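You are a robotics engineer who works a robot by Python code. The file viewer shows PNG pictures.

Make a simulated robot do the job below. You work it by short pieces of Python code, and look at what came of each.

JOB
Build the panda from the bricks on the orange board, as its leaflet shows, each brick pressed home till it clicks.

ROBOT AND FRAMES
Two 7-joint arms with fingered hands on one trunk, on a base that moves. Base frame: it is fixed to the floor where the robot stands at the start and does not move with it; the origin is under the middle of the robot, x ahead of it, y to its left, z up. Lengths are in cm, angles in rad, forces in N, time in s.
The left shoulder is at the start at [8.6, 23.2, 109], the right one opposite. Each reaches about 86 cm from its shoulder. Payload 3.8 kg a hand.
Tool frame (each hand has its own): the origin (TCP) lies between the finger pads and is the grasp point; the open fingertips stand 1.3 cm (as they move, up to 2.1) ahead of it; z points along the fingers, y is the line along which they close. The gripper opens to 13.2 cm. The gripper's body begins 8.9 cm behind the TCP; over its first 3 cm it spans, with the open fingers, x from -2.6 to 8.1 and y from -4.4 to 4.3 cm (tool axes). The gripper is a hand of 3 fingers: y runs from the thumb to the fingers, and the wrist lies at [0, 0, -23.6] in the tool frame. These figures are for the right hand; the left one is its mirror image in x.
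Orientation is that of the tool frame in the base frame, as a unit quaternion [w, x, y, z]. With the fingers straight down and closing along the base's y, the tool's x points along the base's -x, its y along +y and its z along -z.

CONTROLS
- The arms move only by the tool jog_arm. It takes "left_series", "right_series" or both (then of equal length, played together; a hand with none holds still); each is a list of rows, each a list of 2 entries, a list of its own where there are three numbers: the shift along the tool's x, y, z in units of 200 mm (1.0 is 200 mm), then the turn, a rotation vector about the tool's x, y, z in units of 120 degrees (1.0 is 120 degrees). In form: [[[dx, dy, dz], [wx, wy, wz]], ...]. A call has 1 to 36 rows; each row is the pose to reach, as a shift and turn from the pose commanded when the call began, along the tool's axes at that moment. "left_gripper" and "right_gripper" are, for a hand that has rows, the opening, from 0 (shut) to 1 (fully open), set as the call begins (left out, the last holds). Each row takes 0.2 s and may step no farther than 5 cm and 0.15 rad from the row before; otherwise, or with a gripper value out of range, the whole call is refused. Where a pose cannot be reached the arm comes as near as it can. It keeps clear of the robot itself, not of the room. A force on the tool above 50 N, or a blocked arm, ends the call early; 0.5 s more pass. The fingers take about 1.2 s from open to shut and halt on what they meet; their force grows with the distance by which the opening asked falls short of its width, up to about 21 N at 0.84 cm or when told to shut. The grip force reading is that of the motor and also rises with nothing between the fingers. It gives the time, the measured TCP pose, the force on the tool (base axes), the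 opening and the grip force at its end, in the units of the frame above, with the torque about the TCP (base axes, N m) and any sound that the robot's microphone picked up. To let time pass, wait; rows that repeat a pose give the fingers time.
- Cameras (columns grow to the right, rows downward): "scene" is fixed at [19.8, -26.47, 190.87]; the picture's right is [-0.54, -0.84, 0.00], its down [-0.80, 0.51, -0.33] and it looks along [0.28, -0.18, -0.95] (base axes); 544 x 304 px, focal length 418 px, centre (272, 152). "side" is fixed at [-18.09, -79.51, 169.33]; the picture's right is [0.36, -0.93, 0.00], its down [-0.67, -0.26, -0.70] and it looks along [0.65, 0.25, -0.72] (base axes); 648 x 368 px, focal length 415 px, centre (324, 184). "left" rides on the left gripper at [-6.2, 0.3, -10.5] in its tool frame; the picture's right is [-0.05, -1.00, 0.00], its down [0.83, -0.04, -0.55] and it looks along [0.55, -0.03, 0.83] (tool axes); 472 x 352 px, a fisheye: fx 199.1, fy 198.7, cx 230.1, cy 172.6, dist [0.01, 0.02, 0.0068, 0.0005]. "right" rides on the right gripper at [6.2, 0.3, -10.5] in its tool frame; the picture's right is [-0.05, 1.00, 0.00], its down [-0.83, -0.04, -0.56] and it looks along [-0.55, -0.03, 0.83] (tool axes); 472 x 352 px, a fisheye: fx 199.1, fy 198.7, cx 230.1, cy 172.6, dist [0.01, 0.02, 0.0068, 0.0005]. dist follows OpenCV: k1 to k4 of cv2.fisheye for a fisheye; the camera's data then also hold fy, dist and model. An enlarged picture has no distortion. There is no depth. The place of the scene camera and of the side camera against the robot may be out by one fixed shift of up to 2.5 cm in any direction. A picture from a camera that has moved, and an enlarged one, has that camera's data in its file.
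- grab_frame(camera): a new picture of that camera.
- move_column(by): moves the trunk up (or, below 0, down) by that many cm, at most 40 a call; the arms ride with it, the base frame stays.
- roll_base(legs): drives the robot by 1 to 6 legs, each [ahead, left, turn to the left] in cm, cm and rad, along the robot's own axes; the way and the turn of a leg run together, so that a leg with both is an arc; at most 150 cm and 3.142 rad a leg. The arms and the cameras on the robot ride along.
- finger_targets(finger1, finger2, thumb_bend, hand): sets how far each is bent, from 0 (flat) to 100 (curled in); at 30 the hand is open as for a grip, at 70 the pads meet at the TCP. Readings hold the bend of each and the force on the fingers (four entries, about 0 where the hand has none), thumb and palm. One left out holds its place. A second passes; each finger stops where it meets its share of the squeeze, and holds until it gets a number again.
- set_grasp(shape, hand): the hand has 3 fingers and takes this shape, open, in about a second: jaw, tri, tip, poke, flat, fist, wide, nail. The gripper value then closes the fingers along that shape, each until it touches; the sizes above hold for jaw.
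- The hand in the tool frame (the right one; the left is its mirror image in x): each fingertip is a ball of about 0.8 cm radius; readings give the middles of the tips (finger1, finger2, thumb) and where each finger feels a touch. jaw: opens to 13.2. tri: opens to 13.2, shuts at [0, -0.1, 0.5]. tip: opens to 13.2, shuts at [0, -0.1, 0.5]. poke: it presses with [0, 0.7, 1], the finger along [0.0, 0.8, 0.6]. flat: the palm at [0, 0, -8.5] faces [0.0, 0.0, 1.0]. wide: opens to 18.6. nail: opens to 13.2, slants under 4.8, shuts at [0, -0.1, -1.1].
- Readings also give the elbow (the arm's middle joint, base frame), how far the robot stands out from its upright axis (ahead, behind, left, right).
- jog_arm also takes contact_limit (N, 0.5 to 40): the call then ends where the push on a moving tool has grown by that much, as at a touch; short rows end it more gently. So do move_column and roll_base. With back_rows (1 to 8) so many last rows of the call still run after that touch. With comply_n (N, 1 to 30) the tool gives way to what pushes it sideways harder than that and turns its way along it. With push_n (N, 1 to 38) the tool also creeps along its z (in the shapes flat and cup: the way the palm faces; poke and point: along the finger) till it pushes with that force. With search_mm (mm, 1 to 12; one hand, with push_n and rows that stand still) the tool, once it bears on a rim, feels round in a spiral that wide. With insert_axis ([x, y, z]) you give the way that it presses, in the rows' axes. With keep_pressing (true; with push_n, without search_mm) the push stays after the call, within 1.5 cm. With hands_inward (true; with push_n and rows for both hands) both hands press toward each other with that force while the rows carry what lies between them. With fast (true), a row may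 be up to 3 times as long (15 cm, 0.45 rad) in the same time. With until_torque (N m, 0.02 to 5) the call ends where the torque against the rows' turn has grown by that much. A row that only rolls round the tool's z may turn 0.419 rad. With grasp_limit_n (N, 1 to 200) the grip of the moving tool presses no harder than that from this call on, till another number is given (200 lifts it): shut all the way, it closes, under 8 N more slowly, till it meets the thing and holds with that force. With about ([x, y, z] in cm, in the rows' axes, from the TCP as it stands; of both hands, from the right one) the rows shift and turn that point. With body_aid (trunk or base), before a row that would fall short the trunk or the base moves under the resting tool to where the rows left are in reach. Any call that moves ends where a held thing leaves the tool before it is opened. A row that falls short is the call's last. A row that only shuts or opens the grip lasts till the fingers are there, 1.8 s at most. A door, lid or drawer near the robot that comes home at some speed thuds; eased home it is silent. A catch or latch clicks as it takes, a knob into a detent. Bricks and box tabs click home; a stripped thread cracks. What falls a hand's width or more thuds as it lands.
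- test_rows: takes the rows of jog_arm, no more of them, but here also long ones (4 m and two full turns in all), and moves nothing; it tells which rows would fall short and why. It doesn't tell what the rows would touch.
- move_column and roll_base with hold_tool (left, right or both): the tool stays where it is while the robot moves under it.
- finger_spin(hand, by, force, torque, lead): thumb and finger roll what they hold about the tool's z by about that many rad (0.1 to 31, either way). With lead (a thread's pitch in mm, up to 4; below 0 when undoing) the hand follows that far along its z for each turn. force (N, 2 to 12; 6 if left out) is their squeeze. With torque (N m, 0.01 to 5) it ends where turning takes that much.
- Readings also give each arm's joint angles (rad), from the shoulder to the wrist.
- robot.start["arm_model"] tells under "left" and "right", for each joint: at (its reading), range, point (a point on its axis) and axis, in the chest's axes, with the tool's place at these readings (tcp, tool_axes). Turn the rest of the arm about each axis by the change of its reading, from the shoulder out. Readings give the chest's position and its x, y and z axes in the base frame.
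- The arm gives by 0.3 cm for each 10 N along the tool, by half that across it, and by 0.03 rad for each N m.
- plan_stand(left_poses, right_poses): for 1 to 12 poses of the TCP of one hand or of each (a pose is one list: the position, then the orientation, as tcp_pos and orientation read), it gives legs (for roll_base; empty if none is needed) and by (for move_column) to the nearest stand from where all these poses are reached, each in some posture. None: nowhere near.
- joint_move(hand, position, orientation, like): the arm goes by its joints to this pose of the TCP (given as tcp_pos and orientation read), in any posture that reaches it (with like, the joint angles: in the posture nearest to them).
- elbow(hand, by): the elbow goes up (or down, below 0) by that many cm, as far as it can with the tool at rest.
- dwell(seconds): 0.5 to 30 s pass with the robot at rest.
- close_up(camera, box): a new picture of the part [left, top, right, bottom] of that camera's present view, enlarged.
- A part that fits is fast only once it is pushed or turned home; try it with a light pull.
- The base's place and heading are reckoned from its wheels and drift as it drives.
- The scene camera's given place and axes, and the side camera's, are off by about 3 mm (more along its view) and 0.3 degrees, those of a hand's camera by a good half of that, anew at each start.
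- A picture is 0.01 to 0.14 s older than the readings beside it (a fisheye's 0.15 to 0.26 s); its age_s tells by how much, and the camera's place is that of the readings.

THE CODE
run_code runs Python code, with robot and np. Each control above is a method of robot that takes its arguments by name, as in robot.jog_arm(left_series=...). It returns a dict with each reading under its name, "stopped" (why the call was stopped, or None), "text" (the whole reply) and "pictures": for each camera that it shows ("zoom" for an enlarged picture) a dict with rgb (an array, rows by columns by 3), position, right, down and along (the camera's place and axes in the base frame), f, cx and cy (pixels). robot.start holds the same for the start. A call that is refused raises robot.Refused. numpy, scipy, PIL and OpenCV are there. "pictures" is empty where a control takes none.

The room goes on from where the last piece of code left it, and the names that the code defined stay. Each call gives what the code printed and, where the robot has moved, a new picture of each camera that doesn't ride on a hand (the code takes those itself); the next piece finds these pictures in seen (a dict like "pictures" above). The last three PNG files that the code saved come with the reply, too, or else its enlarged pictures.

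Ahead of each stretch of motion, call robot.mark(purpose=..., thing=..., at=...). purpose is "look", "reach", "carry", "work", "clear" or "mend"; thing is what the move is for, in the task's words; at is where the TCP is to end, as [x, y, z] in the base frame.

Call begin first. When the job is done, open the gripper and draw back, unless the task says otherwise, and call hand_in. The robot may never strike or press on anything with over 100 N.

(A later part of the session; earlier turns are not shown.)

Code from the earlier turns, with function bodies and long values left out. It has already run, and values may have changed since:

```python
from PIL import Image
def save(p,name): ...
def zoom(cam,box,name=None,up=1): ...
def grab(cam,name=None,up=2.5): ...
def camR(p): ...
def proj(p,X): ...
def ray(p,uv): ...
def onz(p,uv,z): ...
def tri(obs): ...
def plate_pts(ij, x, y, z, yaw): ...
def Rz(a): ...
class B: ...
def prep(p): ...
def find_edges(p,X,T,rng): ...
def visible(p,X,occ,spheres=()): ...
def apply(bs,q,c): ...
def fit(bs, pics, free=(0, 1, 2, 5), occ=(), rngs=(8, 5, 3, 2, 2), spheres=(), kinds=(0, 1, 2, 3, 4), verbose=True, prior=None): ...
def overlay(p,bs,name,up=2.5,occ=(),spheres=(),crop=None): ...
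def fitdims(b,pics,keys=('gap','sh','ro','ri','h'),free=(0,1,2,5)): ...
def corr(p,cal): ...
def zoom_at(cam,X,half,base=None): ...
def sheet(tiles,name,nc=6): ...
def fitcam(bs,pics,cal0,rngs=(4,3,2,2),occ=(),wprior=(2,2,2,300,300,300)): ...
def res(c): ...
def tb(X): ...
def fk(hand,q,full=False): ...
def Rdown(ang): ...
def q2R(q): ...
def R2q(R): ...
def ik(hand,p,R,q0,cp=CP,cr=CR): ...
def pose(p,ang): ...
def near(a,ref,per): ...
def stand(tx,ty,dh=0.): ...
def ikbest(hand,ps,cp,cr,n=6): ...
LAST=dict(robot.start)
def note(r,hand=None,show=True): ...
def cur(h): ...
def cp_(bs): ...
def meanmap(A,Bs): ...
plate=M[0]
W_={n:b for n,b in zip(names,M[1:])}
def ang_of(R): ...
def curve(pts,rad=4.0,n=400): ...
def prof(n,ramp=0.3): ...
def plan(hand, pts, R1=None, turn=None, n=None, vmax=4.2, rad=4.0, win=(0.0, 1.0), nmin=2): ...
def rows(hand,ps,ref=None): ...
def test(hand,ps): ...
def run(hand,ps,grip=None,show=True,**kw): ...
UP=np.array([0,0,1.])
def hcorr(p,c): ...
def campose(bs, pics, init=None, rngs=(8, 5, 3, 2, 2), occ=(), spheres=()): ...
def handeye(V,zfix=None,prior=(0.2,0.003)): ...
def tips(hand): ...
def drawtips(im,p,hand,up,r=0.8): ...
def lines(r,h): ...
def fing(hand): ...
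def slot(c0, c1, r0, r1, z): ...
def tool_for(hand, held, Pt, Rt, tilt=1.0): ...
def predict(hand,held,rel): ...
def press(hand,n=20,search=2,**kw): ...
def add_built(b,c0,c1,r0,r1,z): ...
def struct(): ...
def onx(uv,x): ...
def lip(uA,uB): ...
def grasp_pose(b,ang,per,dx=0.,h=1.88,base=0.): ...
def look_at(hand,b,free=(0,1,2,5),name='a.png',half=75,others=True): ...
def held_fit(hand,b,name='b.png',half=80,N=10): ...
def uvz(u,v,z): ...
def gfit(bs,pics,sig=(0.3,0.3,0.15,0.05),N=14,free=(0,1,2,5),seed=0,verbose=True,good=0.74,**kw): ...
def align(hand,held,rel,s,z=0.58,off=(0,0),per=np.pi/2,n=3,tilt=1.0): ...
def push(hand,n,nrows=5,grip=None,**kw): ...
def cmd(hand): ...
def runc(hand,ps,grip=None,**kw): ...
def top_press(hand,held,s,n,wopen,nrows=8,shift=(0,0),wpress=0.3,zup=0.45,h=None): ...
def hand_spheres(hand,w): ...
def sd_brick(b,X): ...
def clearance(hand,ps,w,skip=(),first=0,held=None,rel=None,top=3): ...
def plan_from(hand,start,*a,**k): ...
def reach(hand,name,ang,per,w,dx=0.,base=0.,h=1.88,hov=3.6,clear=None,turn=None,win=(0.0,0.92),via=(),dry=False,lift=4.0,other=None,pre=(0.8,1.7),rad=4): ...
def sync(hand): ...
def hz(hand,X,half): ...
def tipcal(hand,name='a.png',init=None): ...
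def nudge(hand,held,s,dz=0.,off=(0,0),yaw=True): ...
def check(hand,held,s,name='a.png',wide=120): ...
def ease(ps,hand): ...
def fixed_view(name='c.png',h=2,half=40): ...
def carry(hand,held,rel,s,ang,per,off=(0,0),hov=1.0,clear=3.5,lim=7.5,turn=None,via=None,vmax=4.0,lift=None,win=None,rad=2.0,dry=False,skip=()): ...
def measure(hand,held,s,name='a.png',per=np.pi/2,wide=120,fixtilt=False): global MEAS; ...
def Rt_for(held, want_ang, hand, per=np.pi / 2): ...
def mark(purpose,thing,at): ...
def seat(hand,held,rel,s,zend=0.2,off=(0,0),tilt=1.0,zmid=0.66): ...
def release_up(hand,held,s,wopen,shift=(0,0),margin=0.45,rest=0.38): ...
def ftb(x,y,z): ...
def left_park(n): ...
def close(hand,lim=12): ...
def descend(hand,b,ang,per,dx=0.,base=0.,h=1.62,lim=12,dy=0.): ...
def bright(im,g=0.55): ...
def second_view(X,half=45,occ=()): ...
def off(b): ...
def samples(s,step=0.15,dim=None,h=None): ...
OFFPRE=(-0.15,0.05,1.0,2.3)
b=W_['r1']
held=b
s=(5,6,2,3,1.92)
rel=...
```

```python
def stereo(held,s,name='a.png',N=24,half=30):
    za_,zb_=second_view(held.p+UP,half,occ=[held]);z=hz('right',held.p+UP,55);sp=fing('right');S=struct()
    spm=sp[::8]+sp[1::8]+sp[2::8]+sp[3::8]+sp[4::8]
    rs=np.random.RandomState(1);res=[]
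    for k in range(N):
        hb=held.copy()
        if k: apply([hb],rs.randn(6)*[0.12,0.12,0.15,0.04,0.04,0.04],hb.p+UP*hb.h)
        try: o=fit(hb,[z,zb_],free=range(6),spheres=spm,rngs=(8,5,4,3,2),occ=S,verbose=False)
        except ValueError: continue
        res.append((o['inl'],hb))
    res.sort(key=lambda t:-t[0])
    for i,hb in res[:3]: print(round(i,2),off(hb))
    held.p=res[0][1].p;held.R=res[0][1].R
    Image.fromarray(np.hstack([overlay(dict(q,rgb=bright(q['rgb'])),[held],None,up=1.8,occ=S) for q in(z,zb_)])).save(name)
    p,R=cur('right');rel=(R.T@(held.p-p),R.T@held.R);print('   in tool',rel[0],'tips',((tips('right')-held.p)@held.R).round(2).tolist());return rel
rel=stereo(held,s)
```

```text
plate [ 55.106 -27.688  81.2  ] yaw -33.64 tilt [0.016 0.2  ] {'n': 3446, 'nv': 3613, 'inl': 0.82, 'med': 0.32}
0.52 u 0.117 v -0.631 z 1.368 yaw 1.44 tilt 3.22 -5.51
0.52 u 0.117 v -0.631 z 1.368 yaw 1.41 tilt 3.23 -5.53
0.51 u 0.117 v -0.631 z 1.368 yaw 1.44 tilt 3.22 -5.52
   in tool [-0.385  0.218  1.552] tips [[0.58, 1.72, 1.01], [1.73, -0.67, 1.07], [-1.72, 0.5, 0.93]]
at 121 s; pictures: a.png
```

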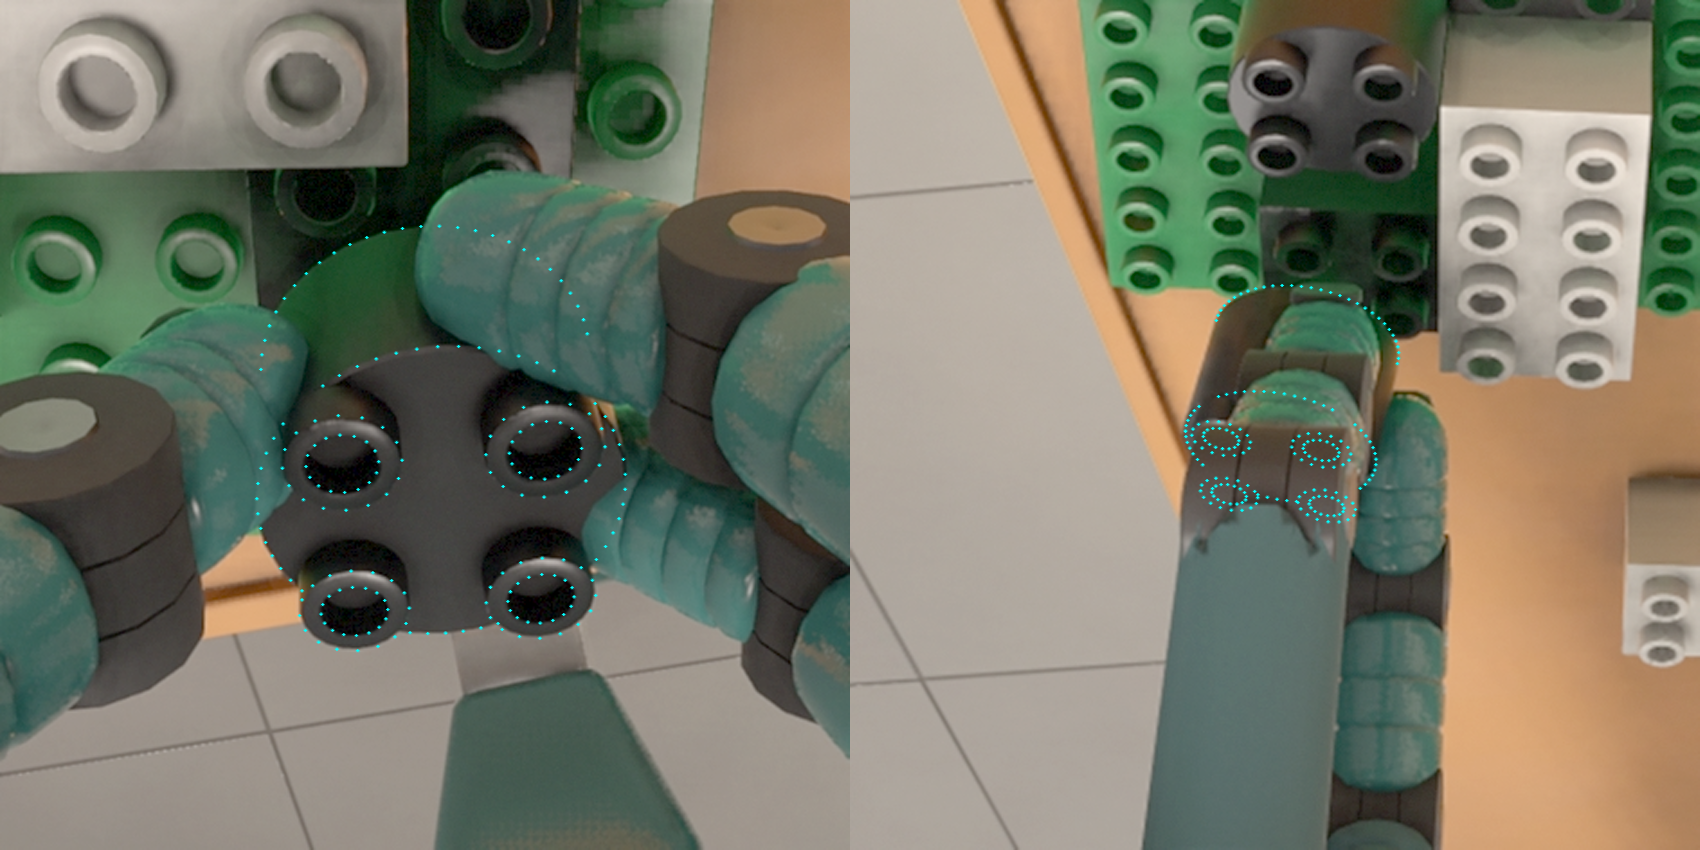

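```python
align('right',held,rel,s,z=0.58,off=(0,-0.02),n=3)
print(LAST['right_fingertips'],LAST['right_finger forces'])
rel=measure('right',held,s,name='b.png')
rel=stereo(held,s,N=12)
```

```text
aligned: p [52.52, -29.78, 85.6] want [ 52.666 -29.662  85.64 ] F [0.0, 0.1, 0.6] t 122.0 None None
[[1.22, 0.87, 0.41], [-1.17, 1.99, 0.65], [0.03, -1.45, 0.49]] [3.1, 7.2, 0.1, 0.1, 9.5, 0.0]
r1 [ 51.944 -29.576  84.162] yaw -123.24 tilt [-0.673  0.452] {'n': 146, 'nv': 168, 'inl': 0.69, 'med': 0.38}
plate [ 55.176 -27.805  80.986] yaw -33.47 tilt [-0.202  0.009] {'n': 2312, 'nv': 2460, 'inl': 0.79, 'med': 0.3}
   offset u 0.055 v -0.110 z 0.667  dyaw 0.24  tilt u -0.11 v -0.64
   in tool [-0.339  0.22   1.519] tips z [0.96 1.05 0.89]
plate [ 55.057 -27.714  81.182] yaw -33.67 tilt [-0.012  0.178] {'n': 3464, 'nv': 3606, 'inl': 0.81, 'med': 0.3}
0.53 u 0.053 v -0.176 z 0.611 yaw 0.71 tilt -0.35 -0.17
0.53 u 0.053 v -0.176 z 0.611 yaw 0.71 tilt -0.35 -0.18
0.53 u 0.054 v -0.176 z 0.611 yaw 0.72 tilt -0.37 -0.17
   in tool [-0.399  0.214  1.582] tips [[0.6, 1.74, 1.02], [1.73, -0.66, 1.09], [-1.71, 0.53, 0.96]]
at 122 s; pictures: scene, side, b.png, a.png
```

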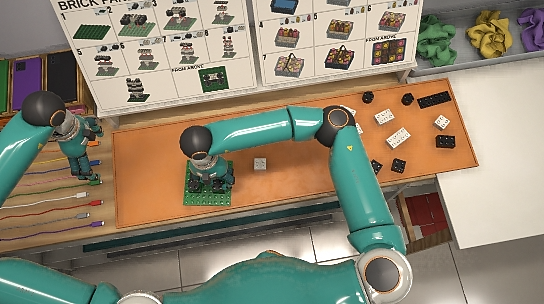

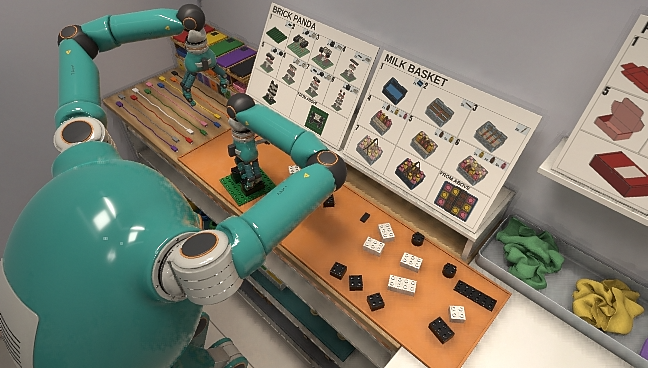

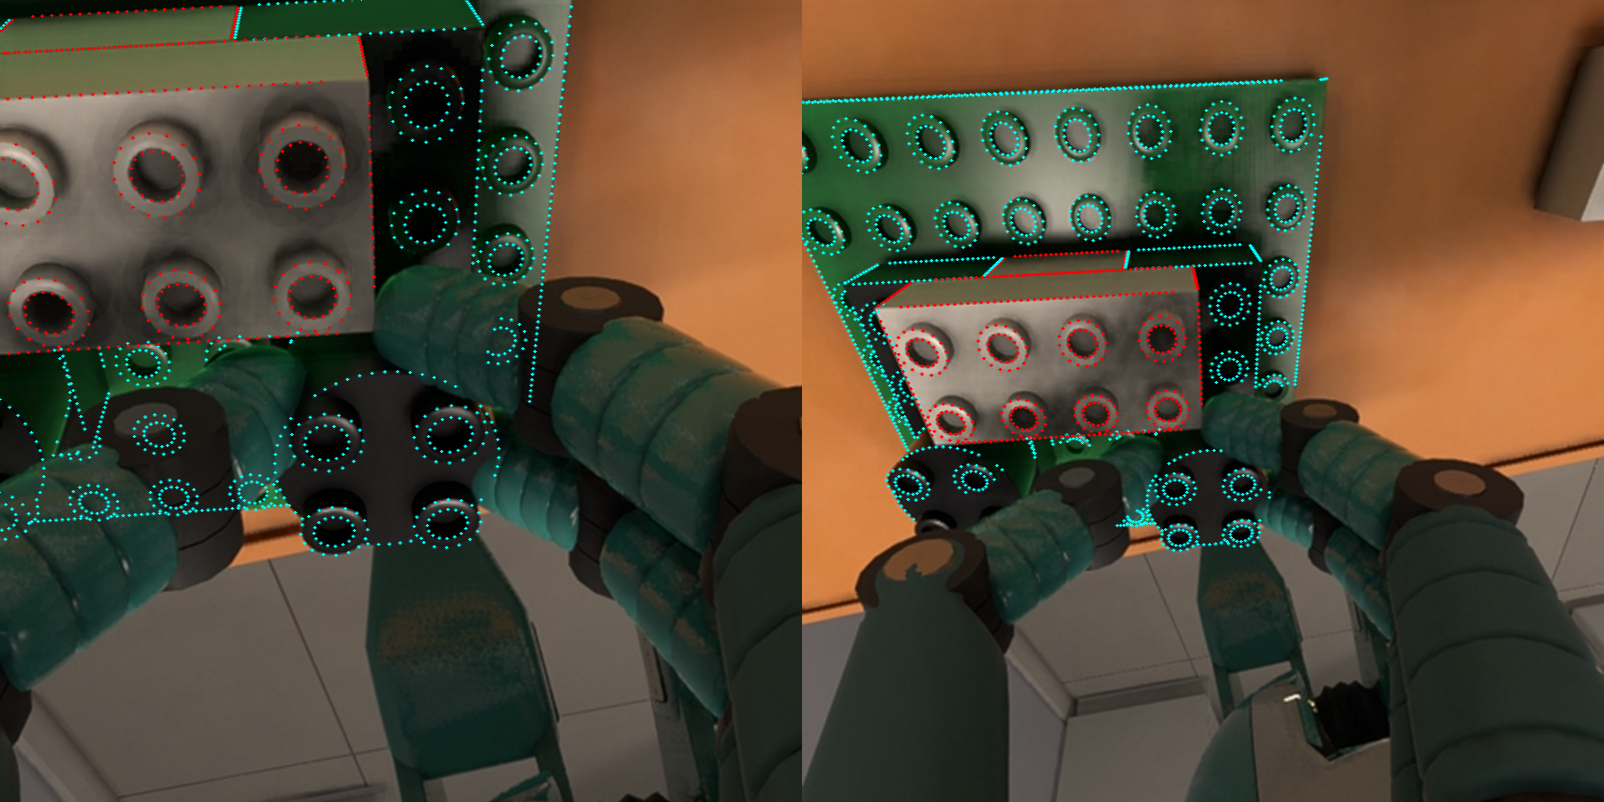

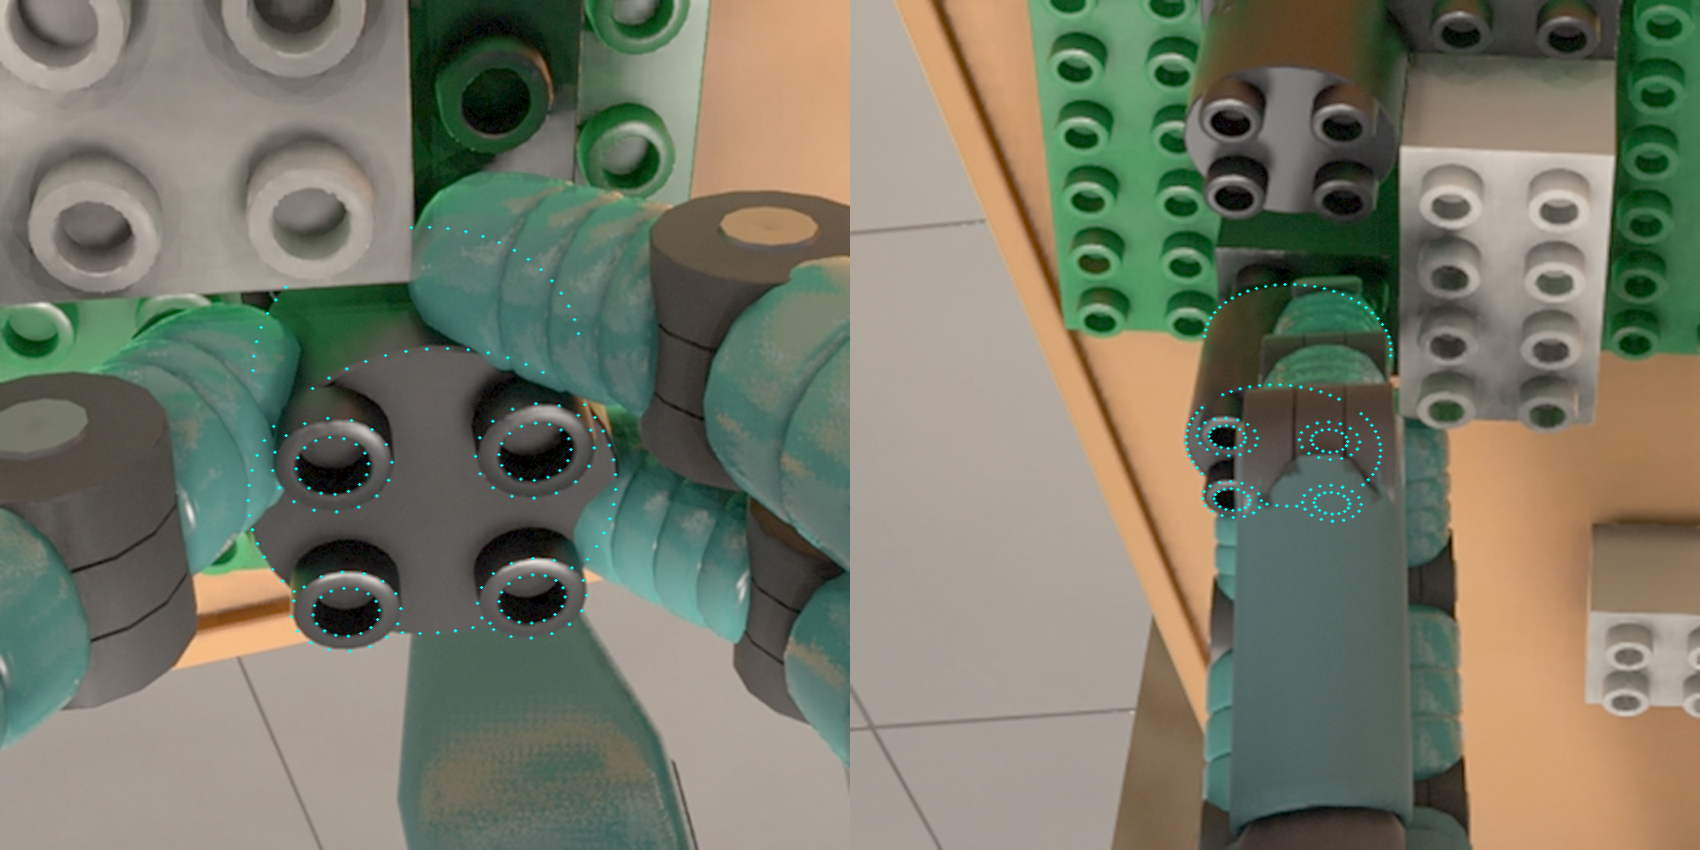

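```python
seat('right',held,rel,s,off=(0,-0.025),zmid=0.58,tilt=0.5)
rel=measure('right',held,s)
```

```text
seated: F [-0.6, -0.9, 2.3] w 1.28 ff [4.0, 8.4, 0.0, 0.1, 11.0, 0.1] t 123.5 None heard None
r1 [ 52.024 -29.664  83.925] yaw -123.56 tilt [-0.205  0.239] {'n': 149, 'nv': 170, 'inl': 0.68, 'med': 0.36}
plate [ 55.074 -27.856  81.007] yaw -33.54 tilt [-0.052  0.093] {'n': 2271, 'nv': 2397, 'inl': 0.8, 'med': 0.3}
   offset u -0.006 v 0.062 z 0.398  dyaw -0.02  tilt u -0.04 v -0.21
   in tool [-0.344  0.23   1.486] tips z [0.94 1.01 0.86]
at 124 s; pictures: scene, side, a.png
```

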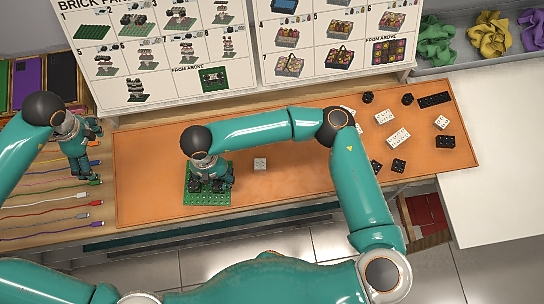

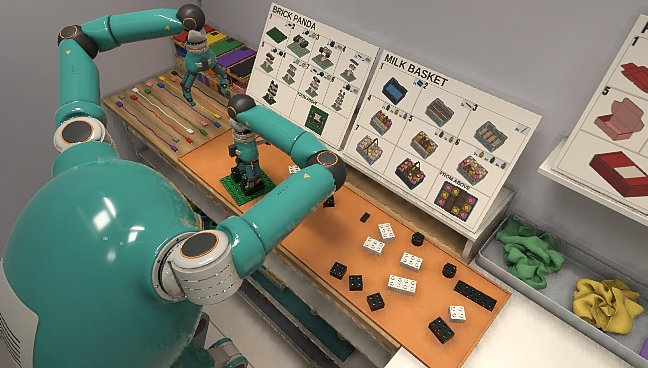

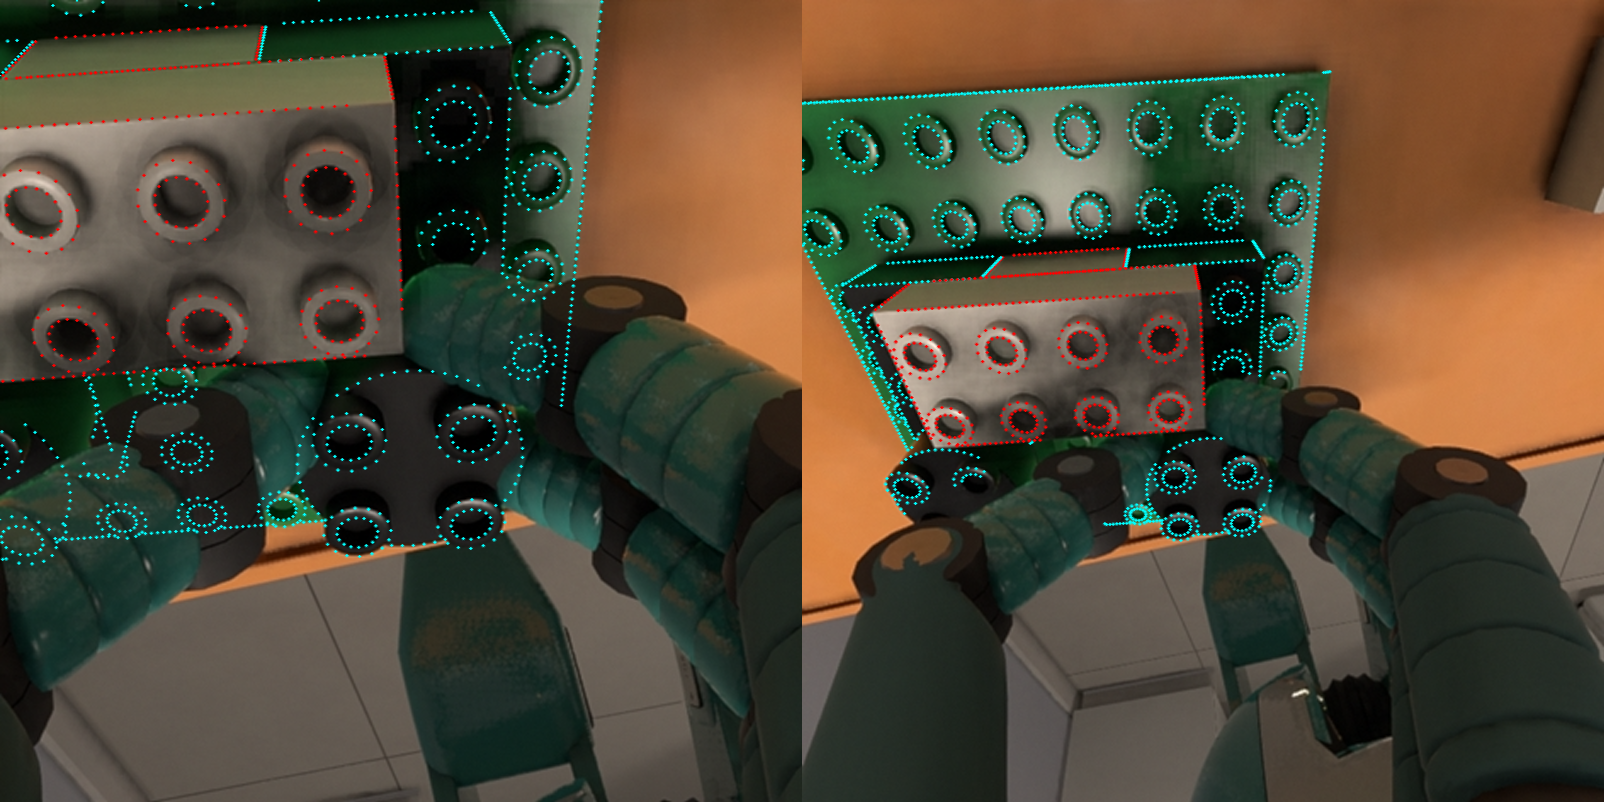

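```python
m=release_up('right',held,s,4.0)
e,dz,gap=check('right',held,s)
if e<0.1 and m>0.1 and dz<0.46:
    r=push('right',20,7,grip=0.3/13.2)
```

```text
released: p [52.18, -29.69, 87.89] want [ 51.97  -29.635  88.007] F [0.2, 0.0, -0.4] w 3.99 None None
plate [ 55.215 -27.879  81.13 ] yaw -33.54 tilt [-0.23  0.14] {'n': 3382, 'nv': 3590, 'inl': 0.78, 'med': 0.29}
r1 [ 52.176 -29.704  84.104] yaw -123.47 tilt [-0.487  0.331] {'n': 181, 'nv': 198, 'inl': 0.64, 'med': 0.42}
   offset u 0.000 v 0.090 z 0.462  dyaw 0.06  tilt u -0.02 v -0.32 | tips over the studs by 0.20, tcp u 0.02 v -0.01
at 126 s; pictures: scene, side, a.png
```

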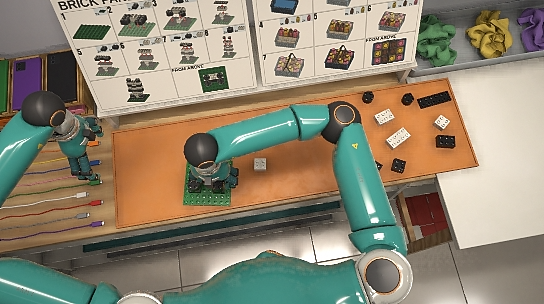

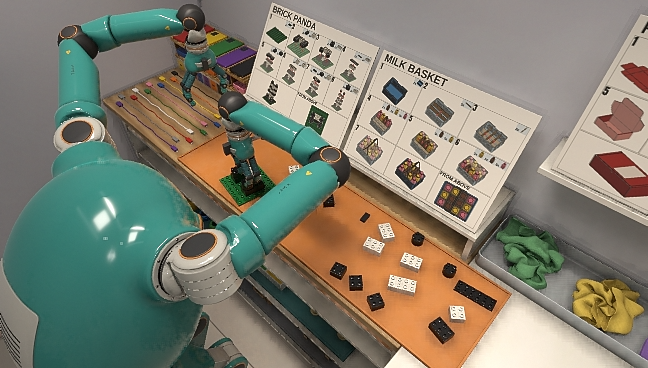

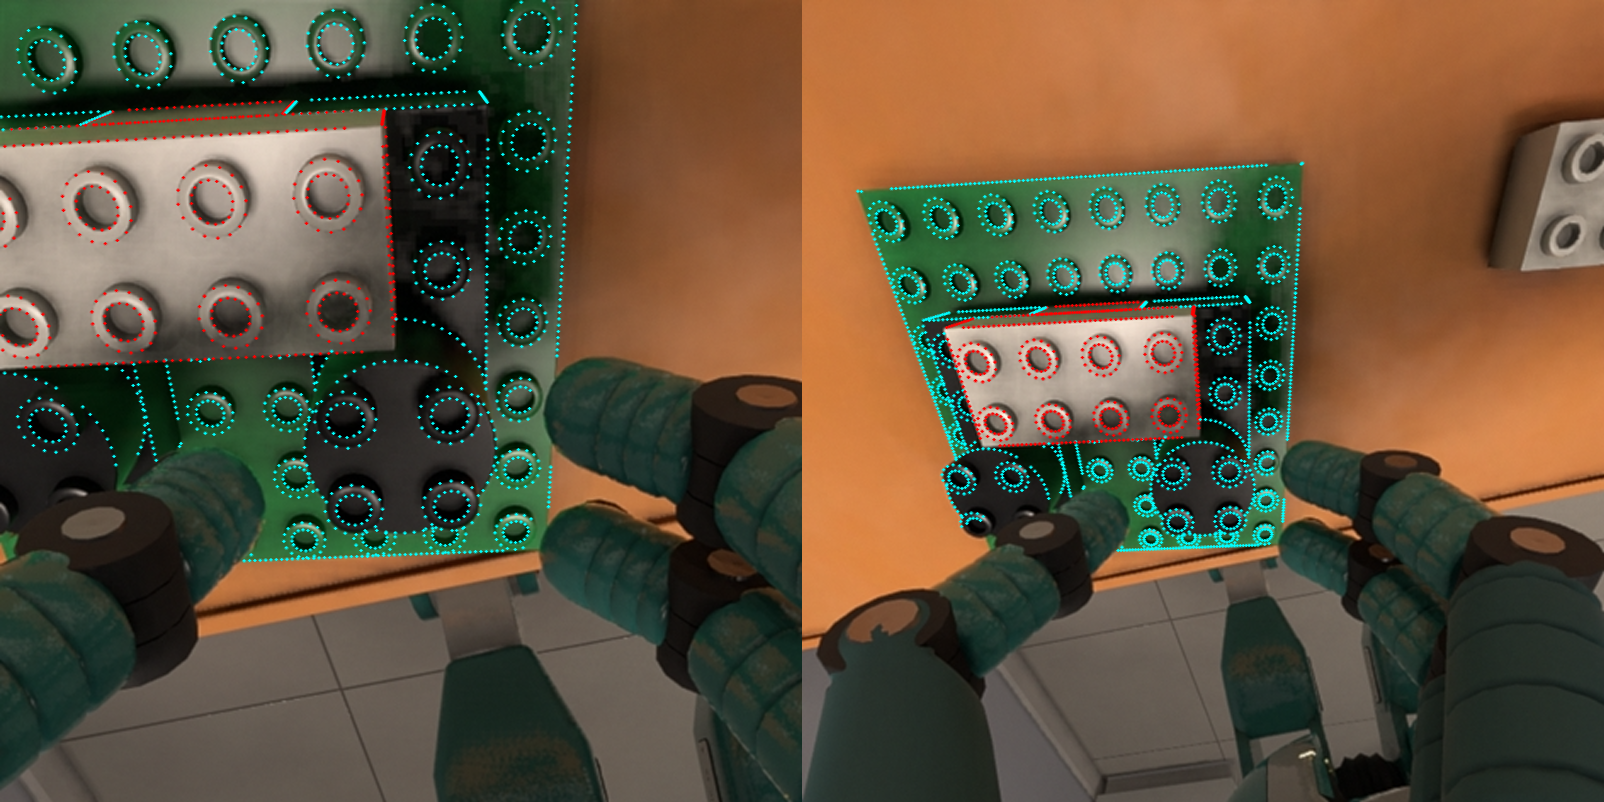

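```python
_=stereo(held,s,N=8)
```

```text
plate [ 55.126 -27.662  81.173] yaw -33.73 tilt [0.003 0.165] {'n': 3572, 'nv': 3782, 'inl': 0.81, 'med': 0.31}
0.55 u -0.032 v 0.001 z 0.340 yaw -0.20 tilt 0.29 0.17
0.54 u -0.035 v -0.002 z 0.341 yaw -0.22 tilt 0.41 0.28
0.54 u -0.035 v -0.002 z 0.341 yaw -0.22 tilt 0.41 0.28
   in tool [-0.057 -0.048  3.972] tips [[2.84, 1.3, 3.48], [2.88, -1.13, 3.44], [-2.86, 0.04, 3.55]]
at 126 s; pictures: a.png
```

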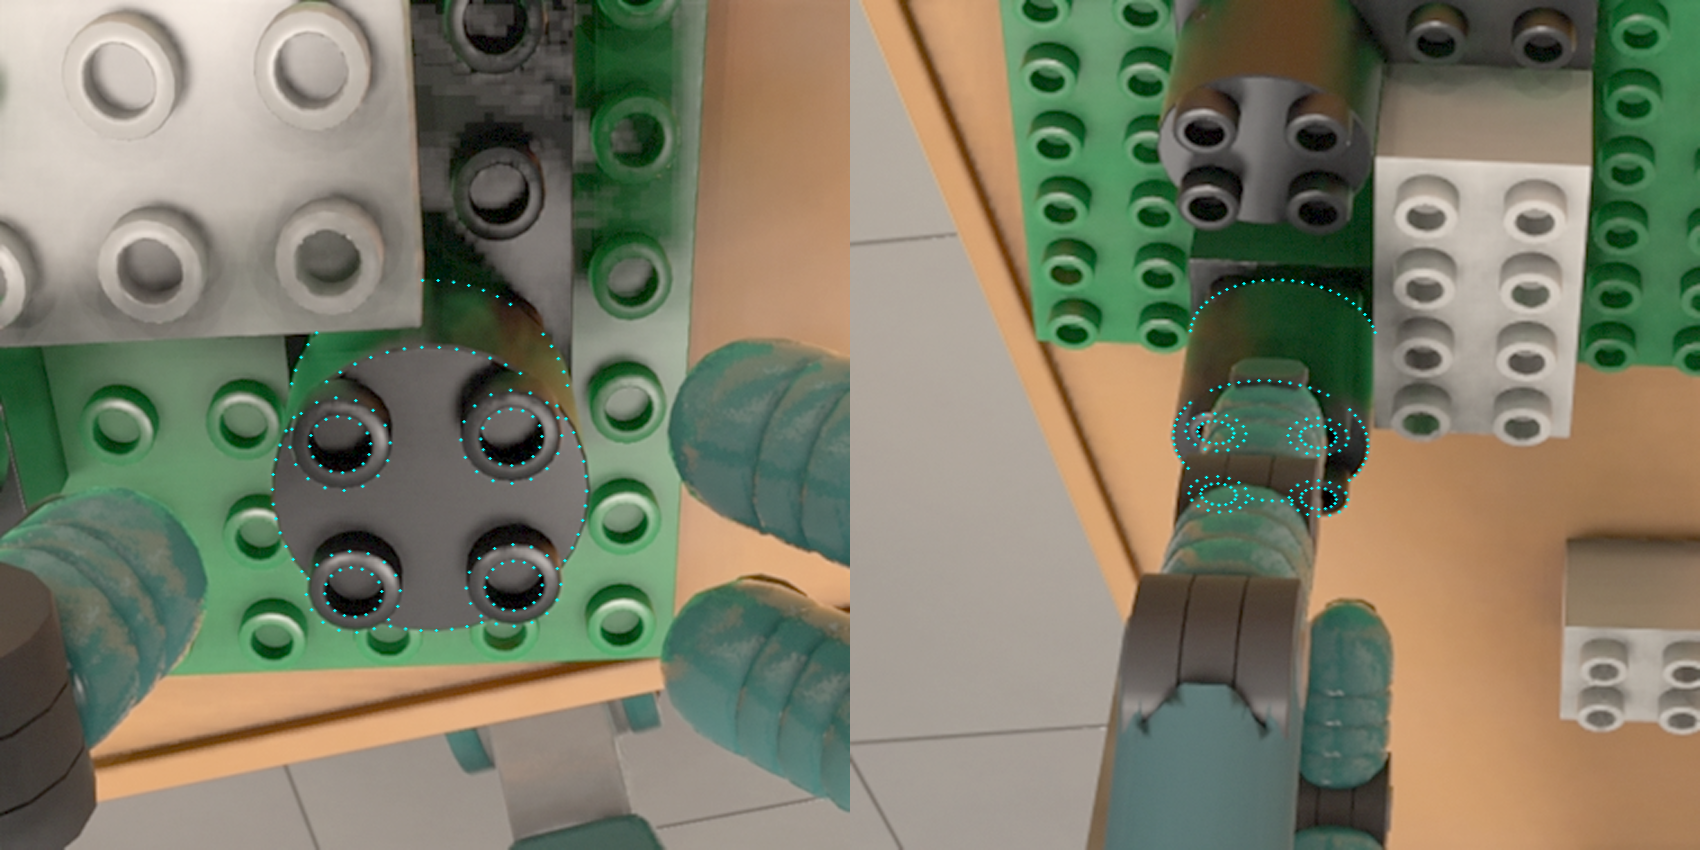

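```python
r=push('right',20,8,grip=0.3/13.2)
```

```text
pushed: moved [ 0.242  0.16  -0.953] F [2.8, 3.8, 19.0] mean [0.45, 0.7, 17.44] T [-0.03, 0.04, -0.01] w 0.35 g 0.1 ff [9.2, 9.4, 0.0, 0.0, 0.0, 0.1] t 129.5 | stopped: None | heard: click
at 130 s; pictures: scene, side
```

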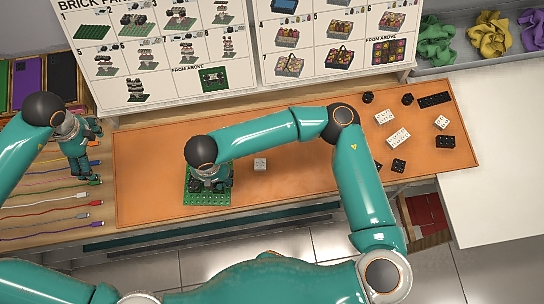

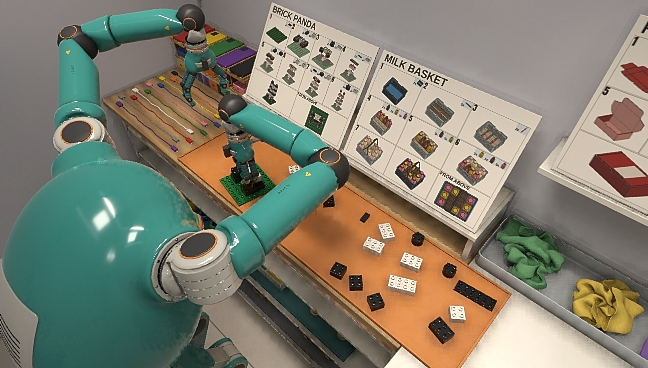

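```python
add_built(held,*s);del W_['r1'];plate.R=Rz(plate.yaw);plate.p[2]=81.03
THING='white 2x4 brick'
reach('right','w24b',np.radians(184),np.pi,4.5,base=np.pi/2,h=1.75,clear=6.0,lift=3.5)
b=W_['w24b'];look_at('right',b);fixed_view()
```

```text
21 rows, heading -175.4; every row is in reach
 way [('built:r1', (2.24, 2, 9)), ('w24b', (2.25, 20, 9)), ('built:r4', (2.36, 2, 0))]  at grasp [('w23c', (1.01, 0, 3)), ('k22c', (1.69, 0, 12)), ('k23b', (6.19, 0, 21))]
reached: p [37.15, -78.93, 86.25] want [ 37.391 -78.732  86.35 ] w 4.36 q [1.438, 1.84, -1.054, 1.909, -1.37, 1.401, -0.003] t 133.9 None None
w24b [ 37.393 -79.077  81.041] yaw -85.30 tilt [0. 0.] {'n': 389, 'nv': 430, 'inl': 0.81, 'med': 0.2}
   moved from map [-0.048 -0.349  0.041] 0.06
at 134 s; pictures: scene, side, a.png, c.png
```

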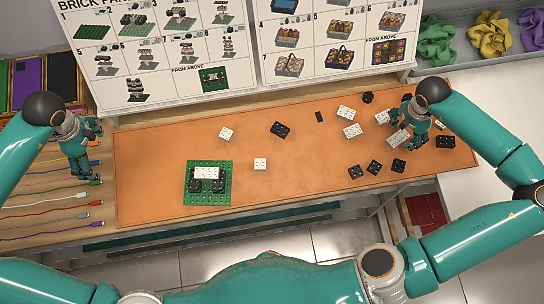

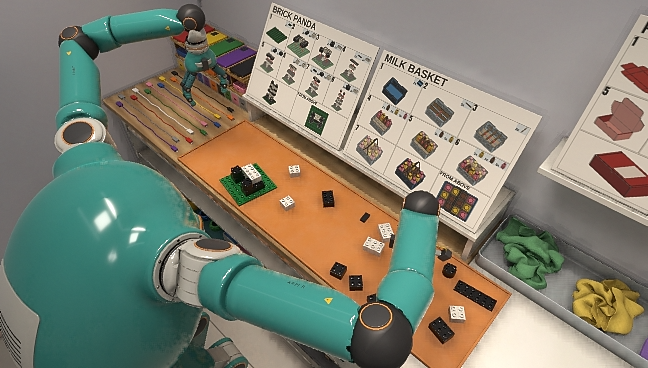

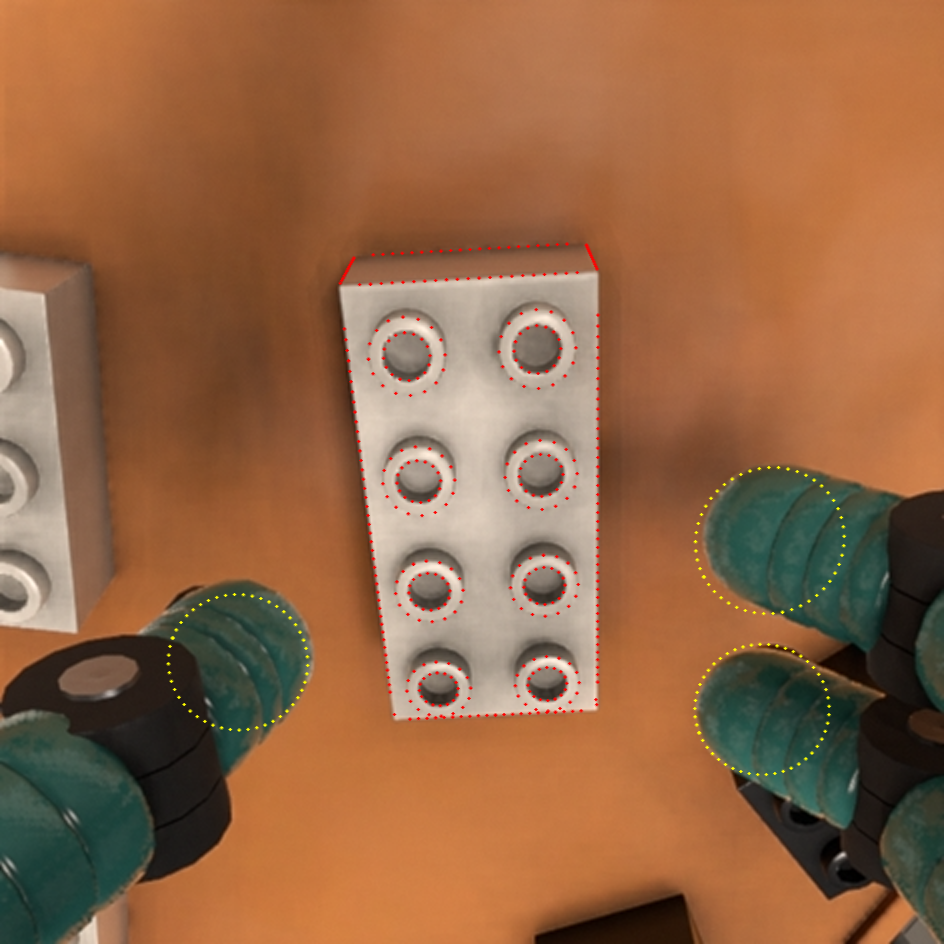

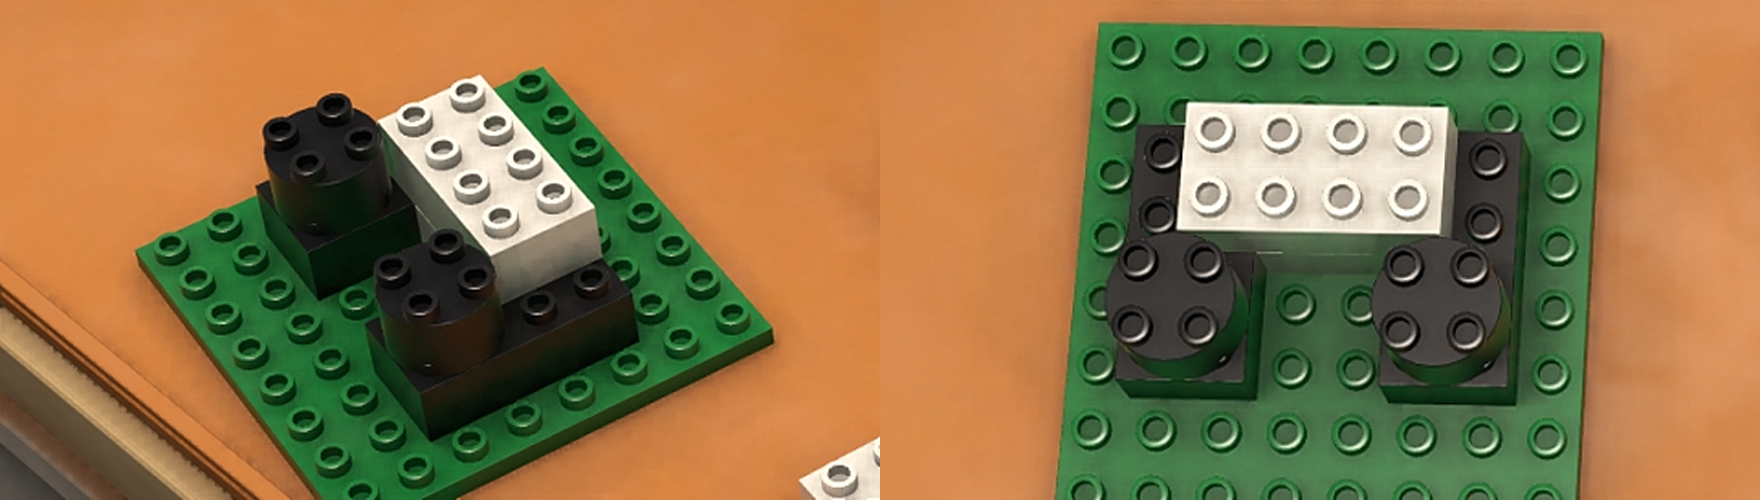

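```python
for n in W_:
    if n!='w24b': W_[n].p[:2]+=[-0.05,-0.27]
rel=descend('right',b,np.radians(184),np.pi,base=np.pi/2,h=1.72)
held=b;s=(2,5,4,5,3.84)
if rel is not None:
    r=carry('right',held,rel,s,plate.yaw+np.pi,np.pi/2,hov=1.05,clear=2.8,lim=12,rad=4,lift=5)
    if r and r['right_width']>0.8: rel=measure('right',held,s)
```

```text
down: p [37.46, -79.23, 82.84] want [ 37.343 -79.081  82.761] F [-0.1, 0.5, -0.6] None None
closed: p [37.32, -79.21, 83.05] F [-0.6, 0.7, 1.5] w 1.85 g 11.0 ff [1.2, 1.2, 0.1, 0.0, 2.4, 0.0] t 136.4 None None
w24b [ 37.149 -79.026  80.896] yaw -85.36 tilt [ 0.152 -0.322] {'n': 361, 'nv': 392, 'inl': 0.86, 'med': 0.24}
   in tool [-0.048  0.149  2.081] tips in brick [[1.17, -1.78, 1.41], [-1.09, -1.89, 1.42], [0.06, 2.14, 1.58]]
22 rows to heading 146.6 [('built:w24a', (0.62, 21, 41)), ('built:r4', (0.62, 21, 35)), ('built:r1', (0.62, 21, 55)), ('built:w22a', (2.54, 20, 46))]
carried: p [56.95, -29.03, 88.5] want [ 56.651 -28.872  88.601] F [0.1, -0.1, -0.8] w 1.87 g 11.2 ff [6.9, 7.3, 0.1, 0.0, 14.1, 0.1] q [2.044, 0.415, -1.204, 1.578, -1.555, 1.67, 1.803] t 141.1 None None
w24b [ 56.82  -28.728  86.709] yaw -123.97 tilt [-0.868 -0.049] {'n': 382, 'nv': 391, 'inl': 0.95, 'med': 0.24}
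plate [ 54.965 -27.606  81.024] yaw -34.08 tilt [ 0.113 -0.06 ] {'n': 2236, 'nv': 2331, 'inl': 0.78, 'med': 0.27}
   offset u -0.108 v 0.553 z 1.251  dyaw 0.11  tilt u 0.54 v -0.82
   in tool [-0.042  0.131  1.887] tips z [1.4  1.42 1.46]
at 141 s; pictures: scene, side, b.png, a.png
```

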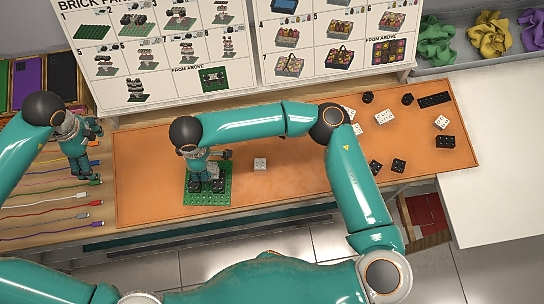

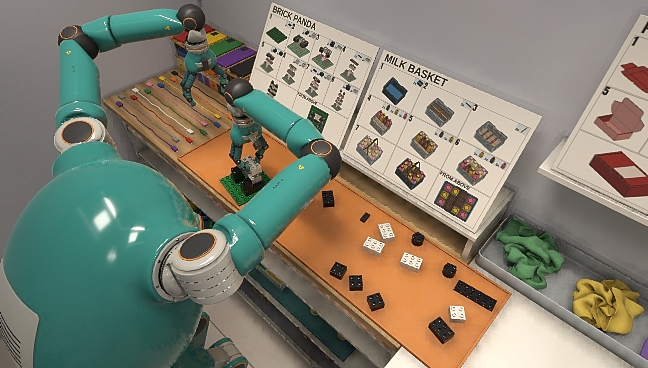

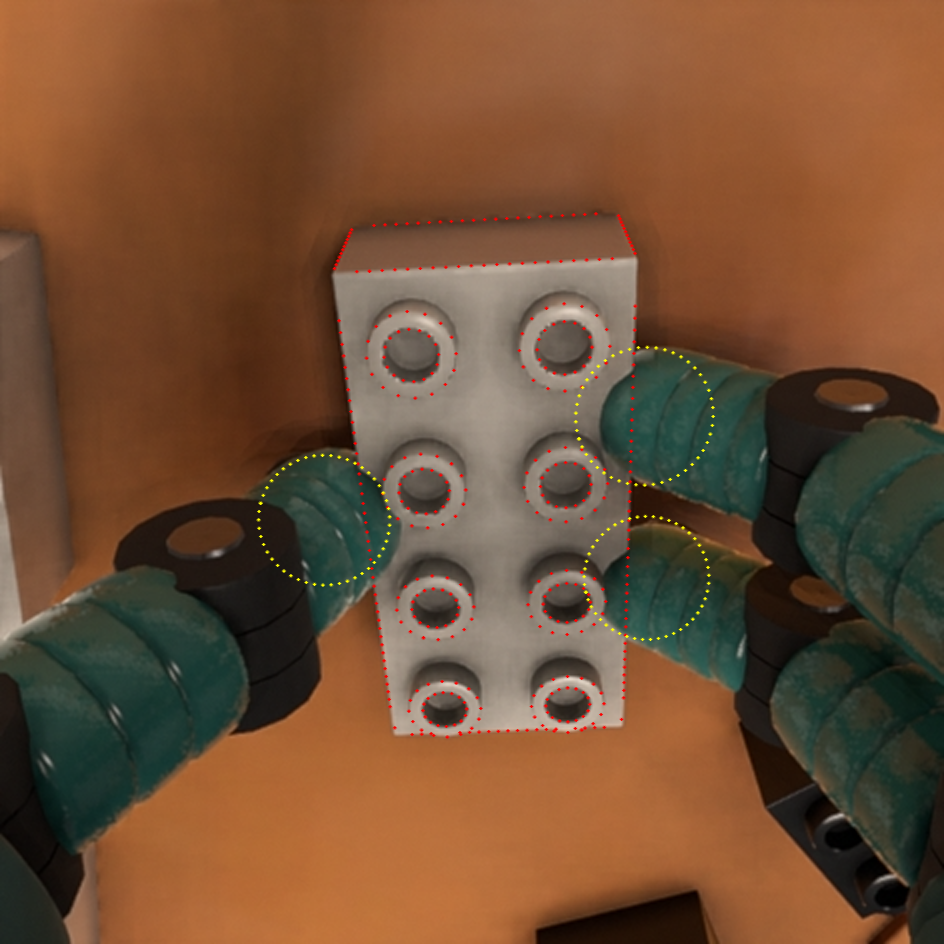

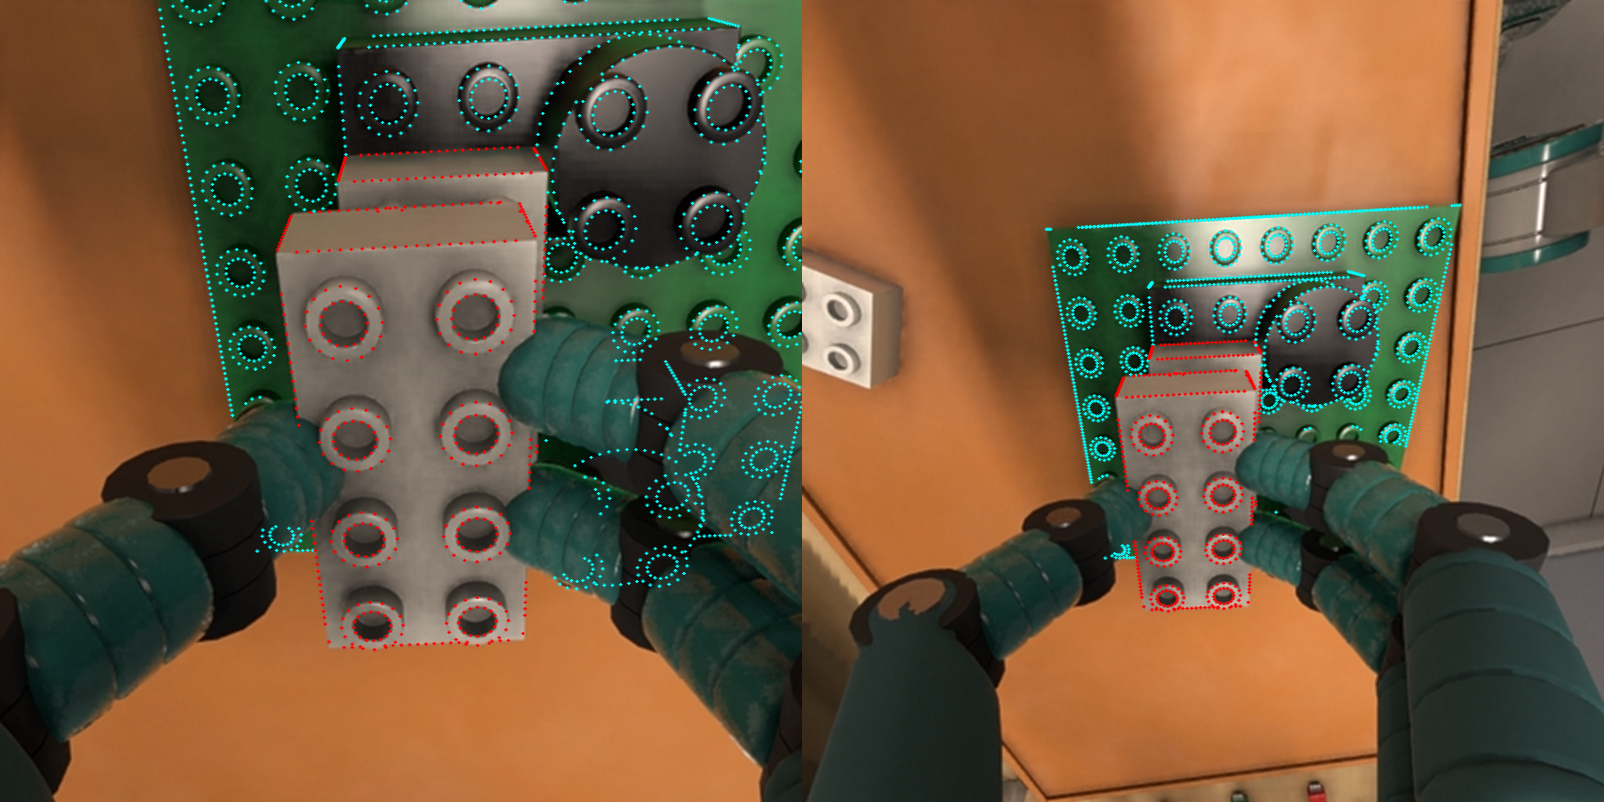

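```python
def vaxis(hand): return (cur(hand)[1].T@-UP).tolist()
def engaged(tol=0.07): return np.hypot(MEAS['u'],MEAS['v'])<tol and MEAS['z']<0.42 and abs(MEAS['yaw'])<1.5 and MEAS['tilt']<2.5
seat('right',held,rel,s)
rel=measure('right',held,s)
if engaged():
    r=push('right',27,7,grip=0,grasp_limit_n=21,insert_axis=vaxis('right'))
    held.p=slot(*s)+UP*0.05;rel=measure('right',held,s,name='b.png')
```

```text
seated: F [0.2, -0.8, 4.1] w 1.85 ff [6.9, 7.3, 0.1, 0.1, 14.6, 0.0] t 142.6 None heard None
w24b [ 56.399 -28.541  85.808] yaw -123.67 tilt [-0.383 -0.009] {'n': 379, 'nv': 391, 'inl': 0.93, 'med': 0.28}
plate [ 55.076 -27.651  81.002] yaw -33.67 tilt [-0.054  0.091] {'n': 2251, 'nv': 2387, 'inl': 0.77, 'med': 0.29}
   offset u 0.011 v 0.002 z 0.364  dyaw -0.00  tilt u 0.26 v -0.22
   in tool [-0.048  0.126  1.839] tips z [1.37 1.37 1.41]
pushed: moved [-0.01  -0.22  -0.466] F [-0.8, -2.2, 25.9] mean [-0.39, -1.33, 19.81] T [0.01, 0.1, 0.03] w 1.92 g 21.2 ff [13.4, 13.3, 0.1, 0.0, 27.0, 0.0] t 144.2 | stopped: None | heard: click
w24b [ 56.302 -28.566  85.521] yaw -123.60 tilt [ 0.125 -0.083] {'n': 385, 'nv': 399, 'inl': 0.89, 'med': 0.26}
plate [ 54.981 -27.657  81.044] yaw -33.69 tilt [ 0.08  -0.074] {'n': 2136, 'nv': 2295, 'inl': 0.76, 'med': 0.28}
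   offset u 0.021 v -0.005 z 0.039  dyaw 0.09  tilt u -0.02 v 0.04
   in tool [-0.005  0.146  1.651] tips z [1.15 1.18 1.22]
at 144 s; pictures: scene, side, a.png, b.png
```

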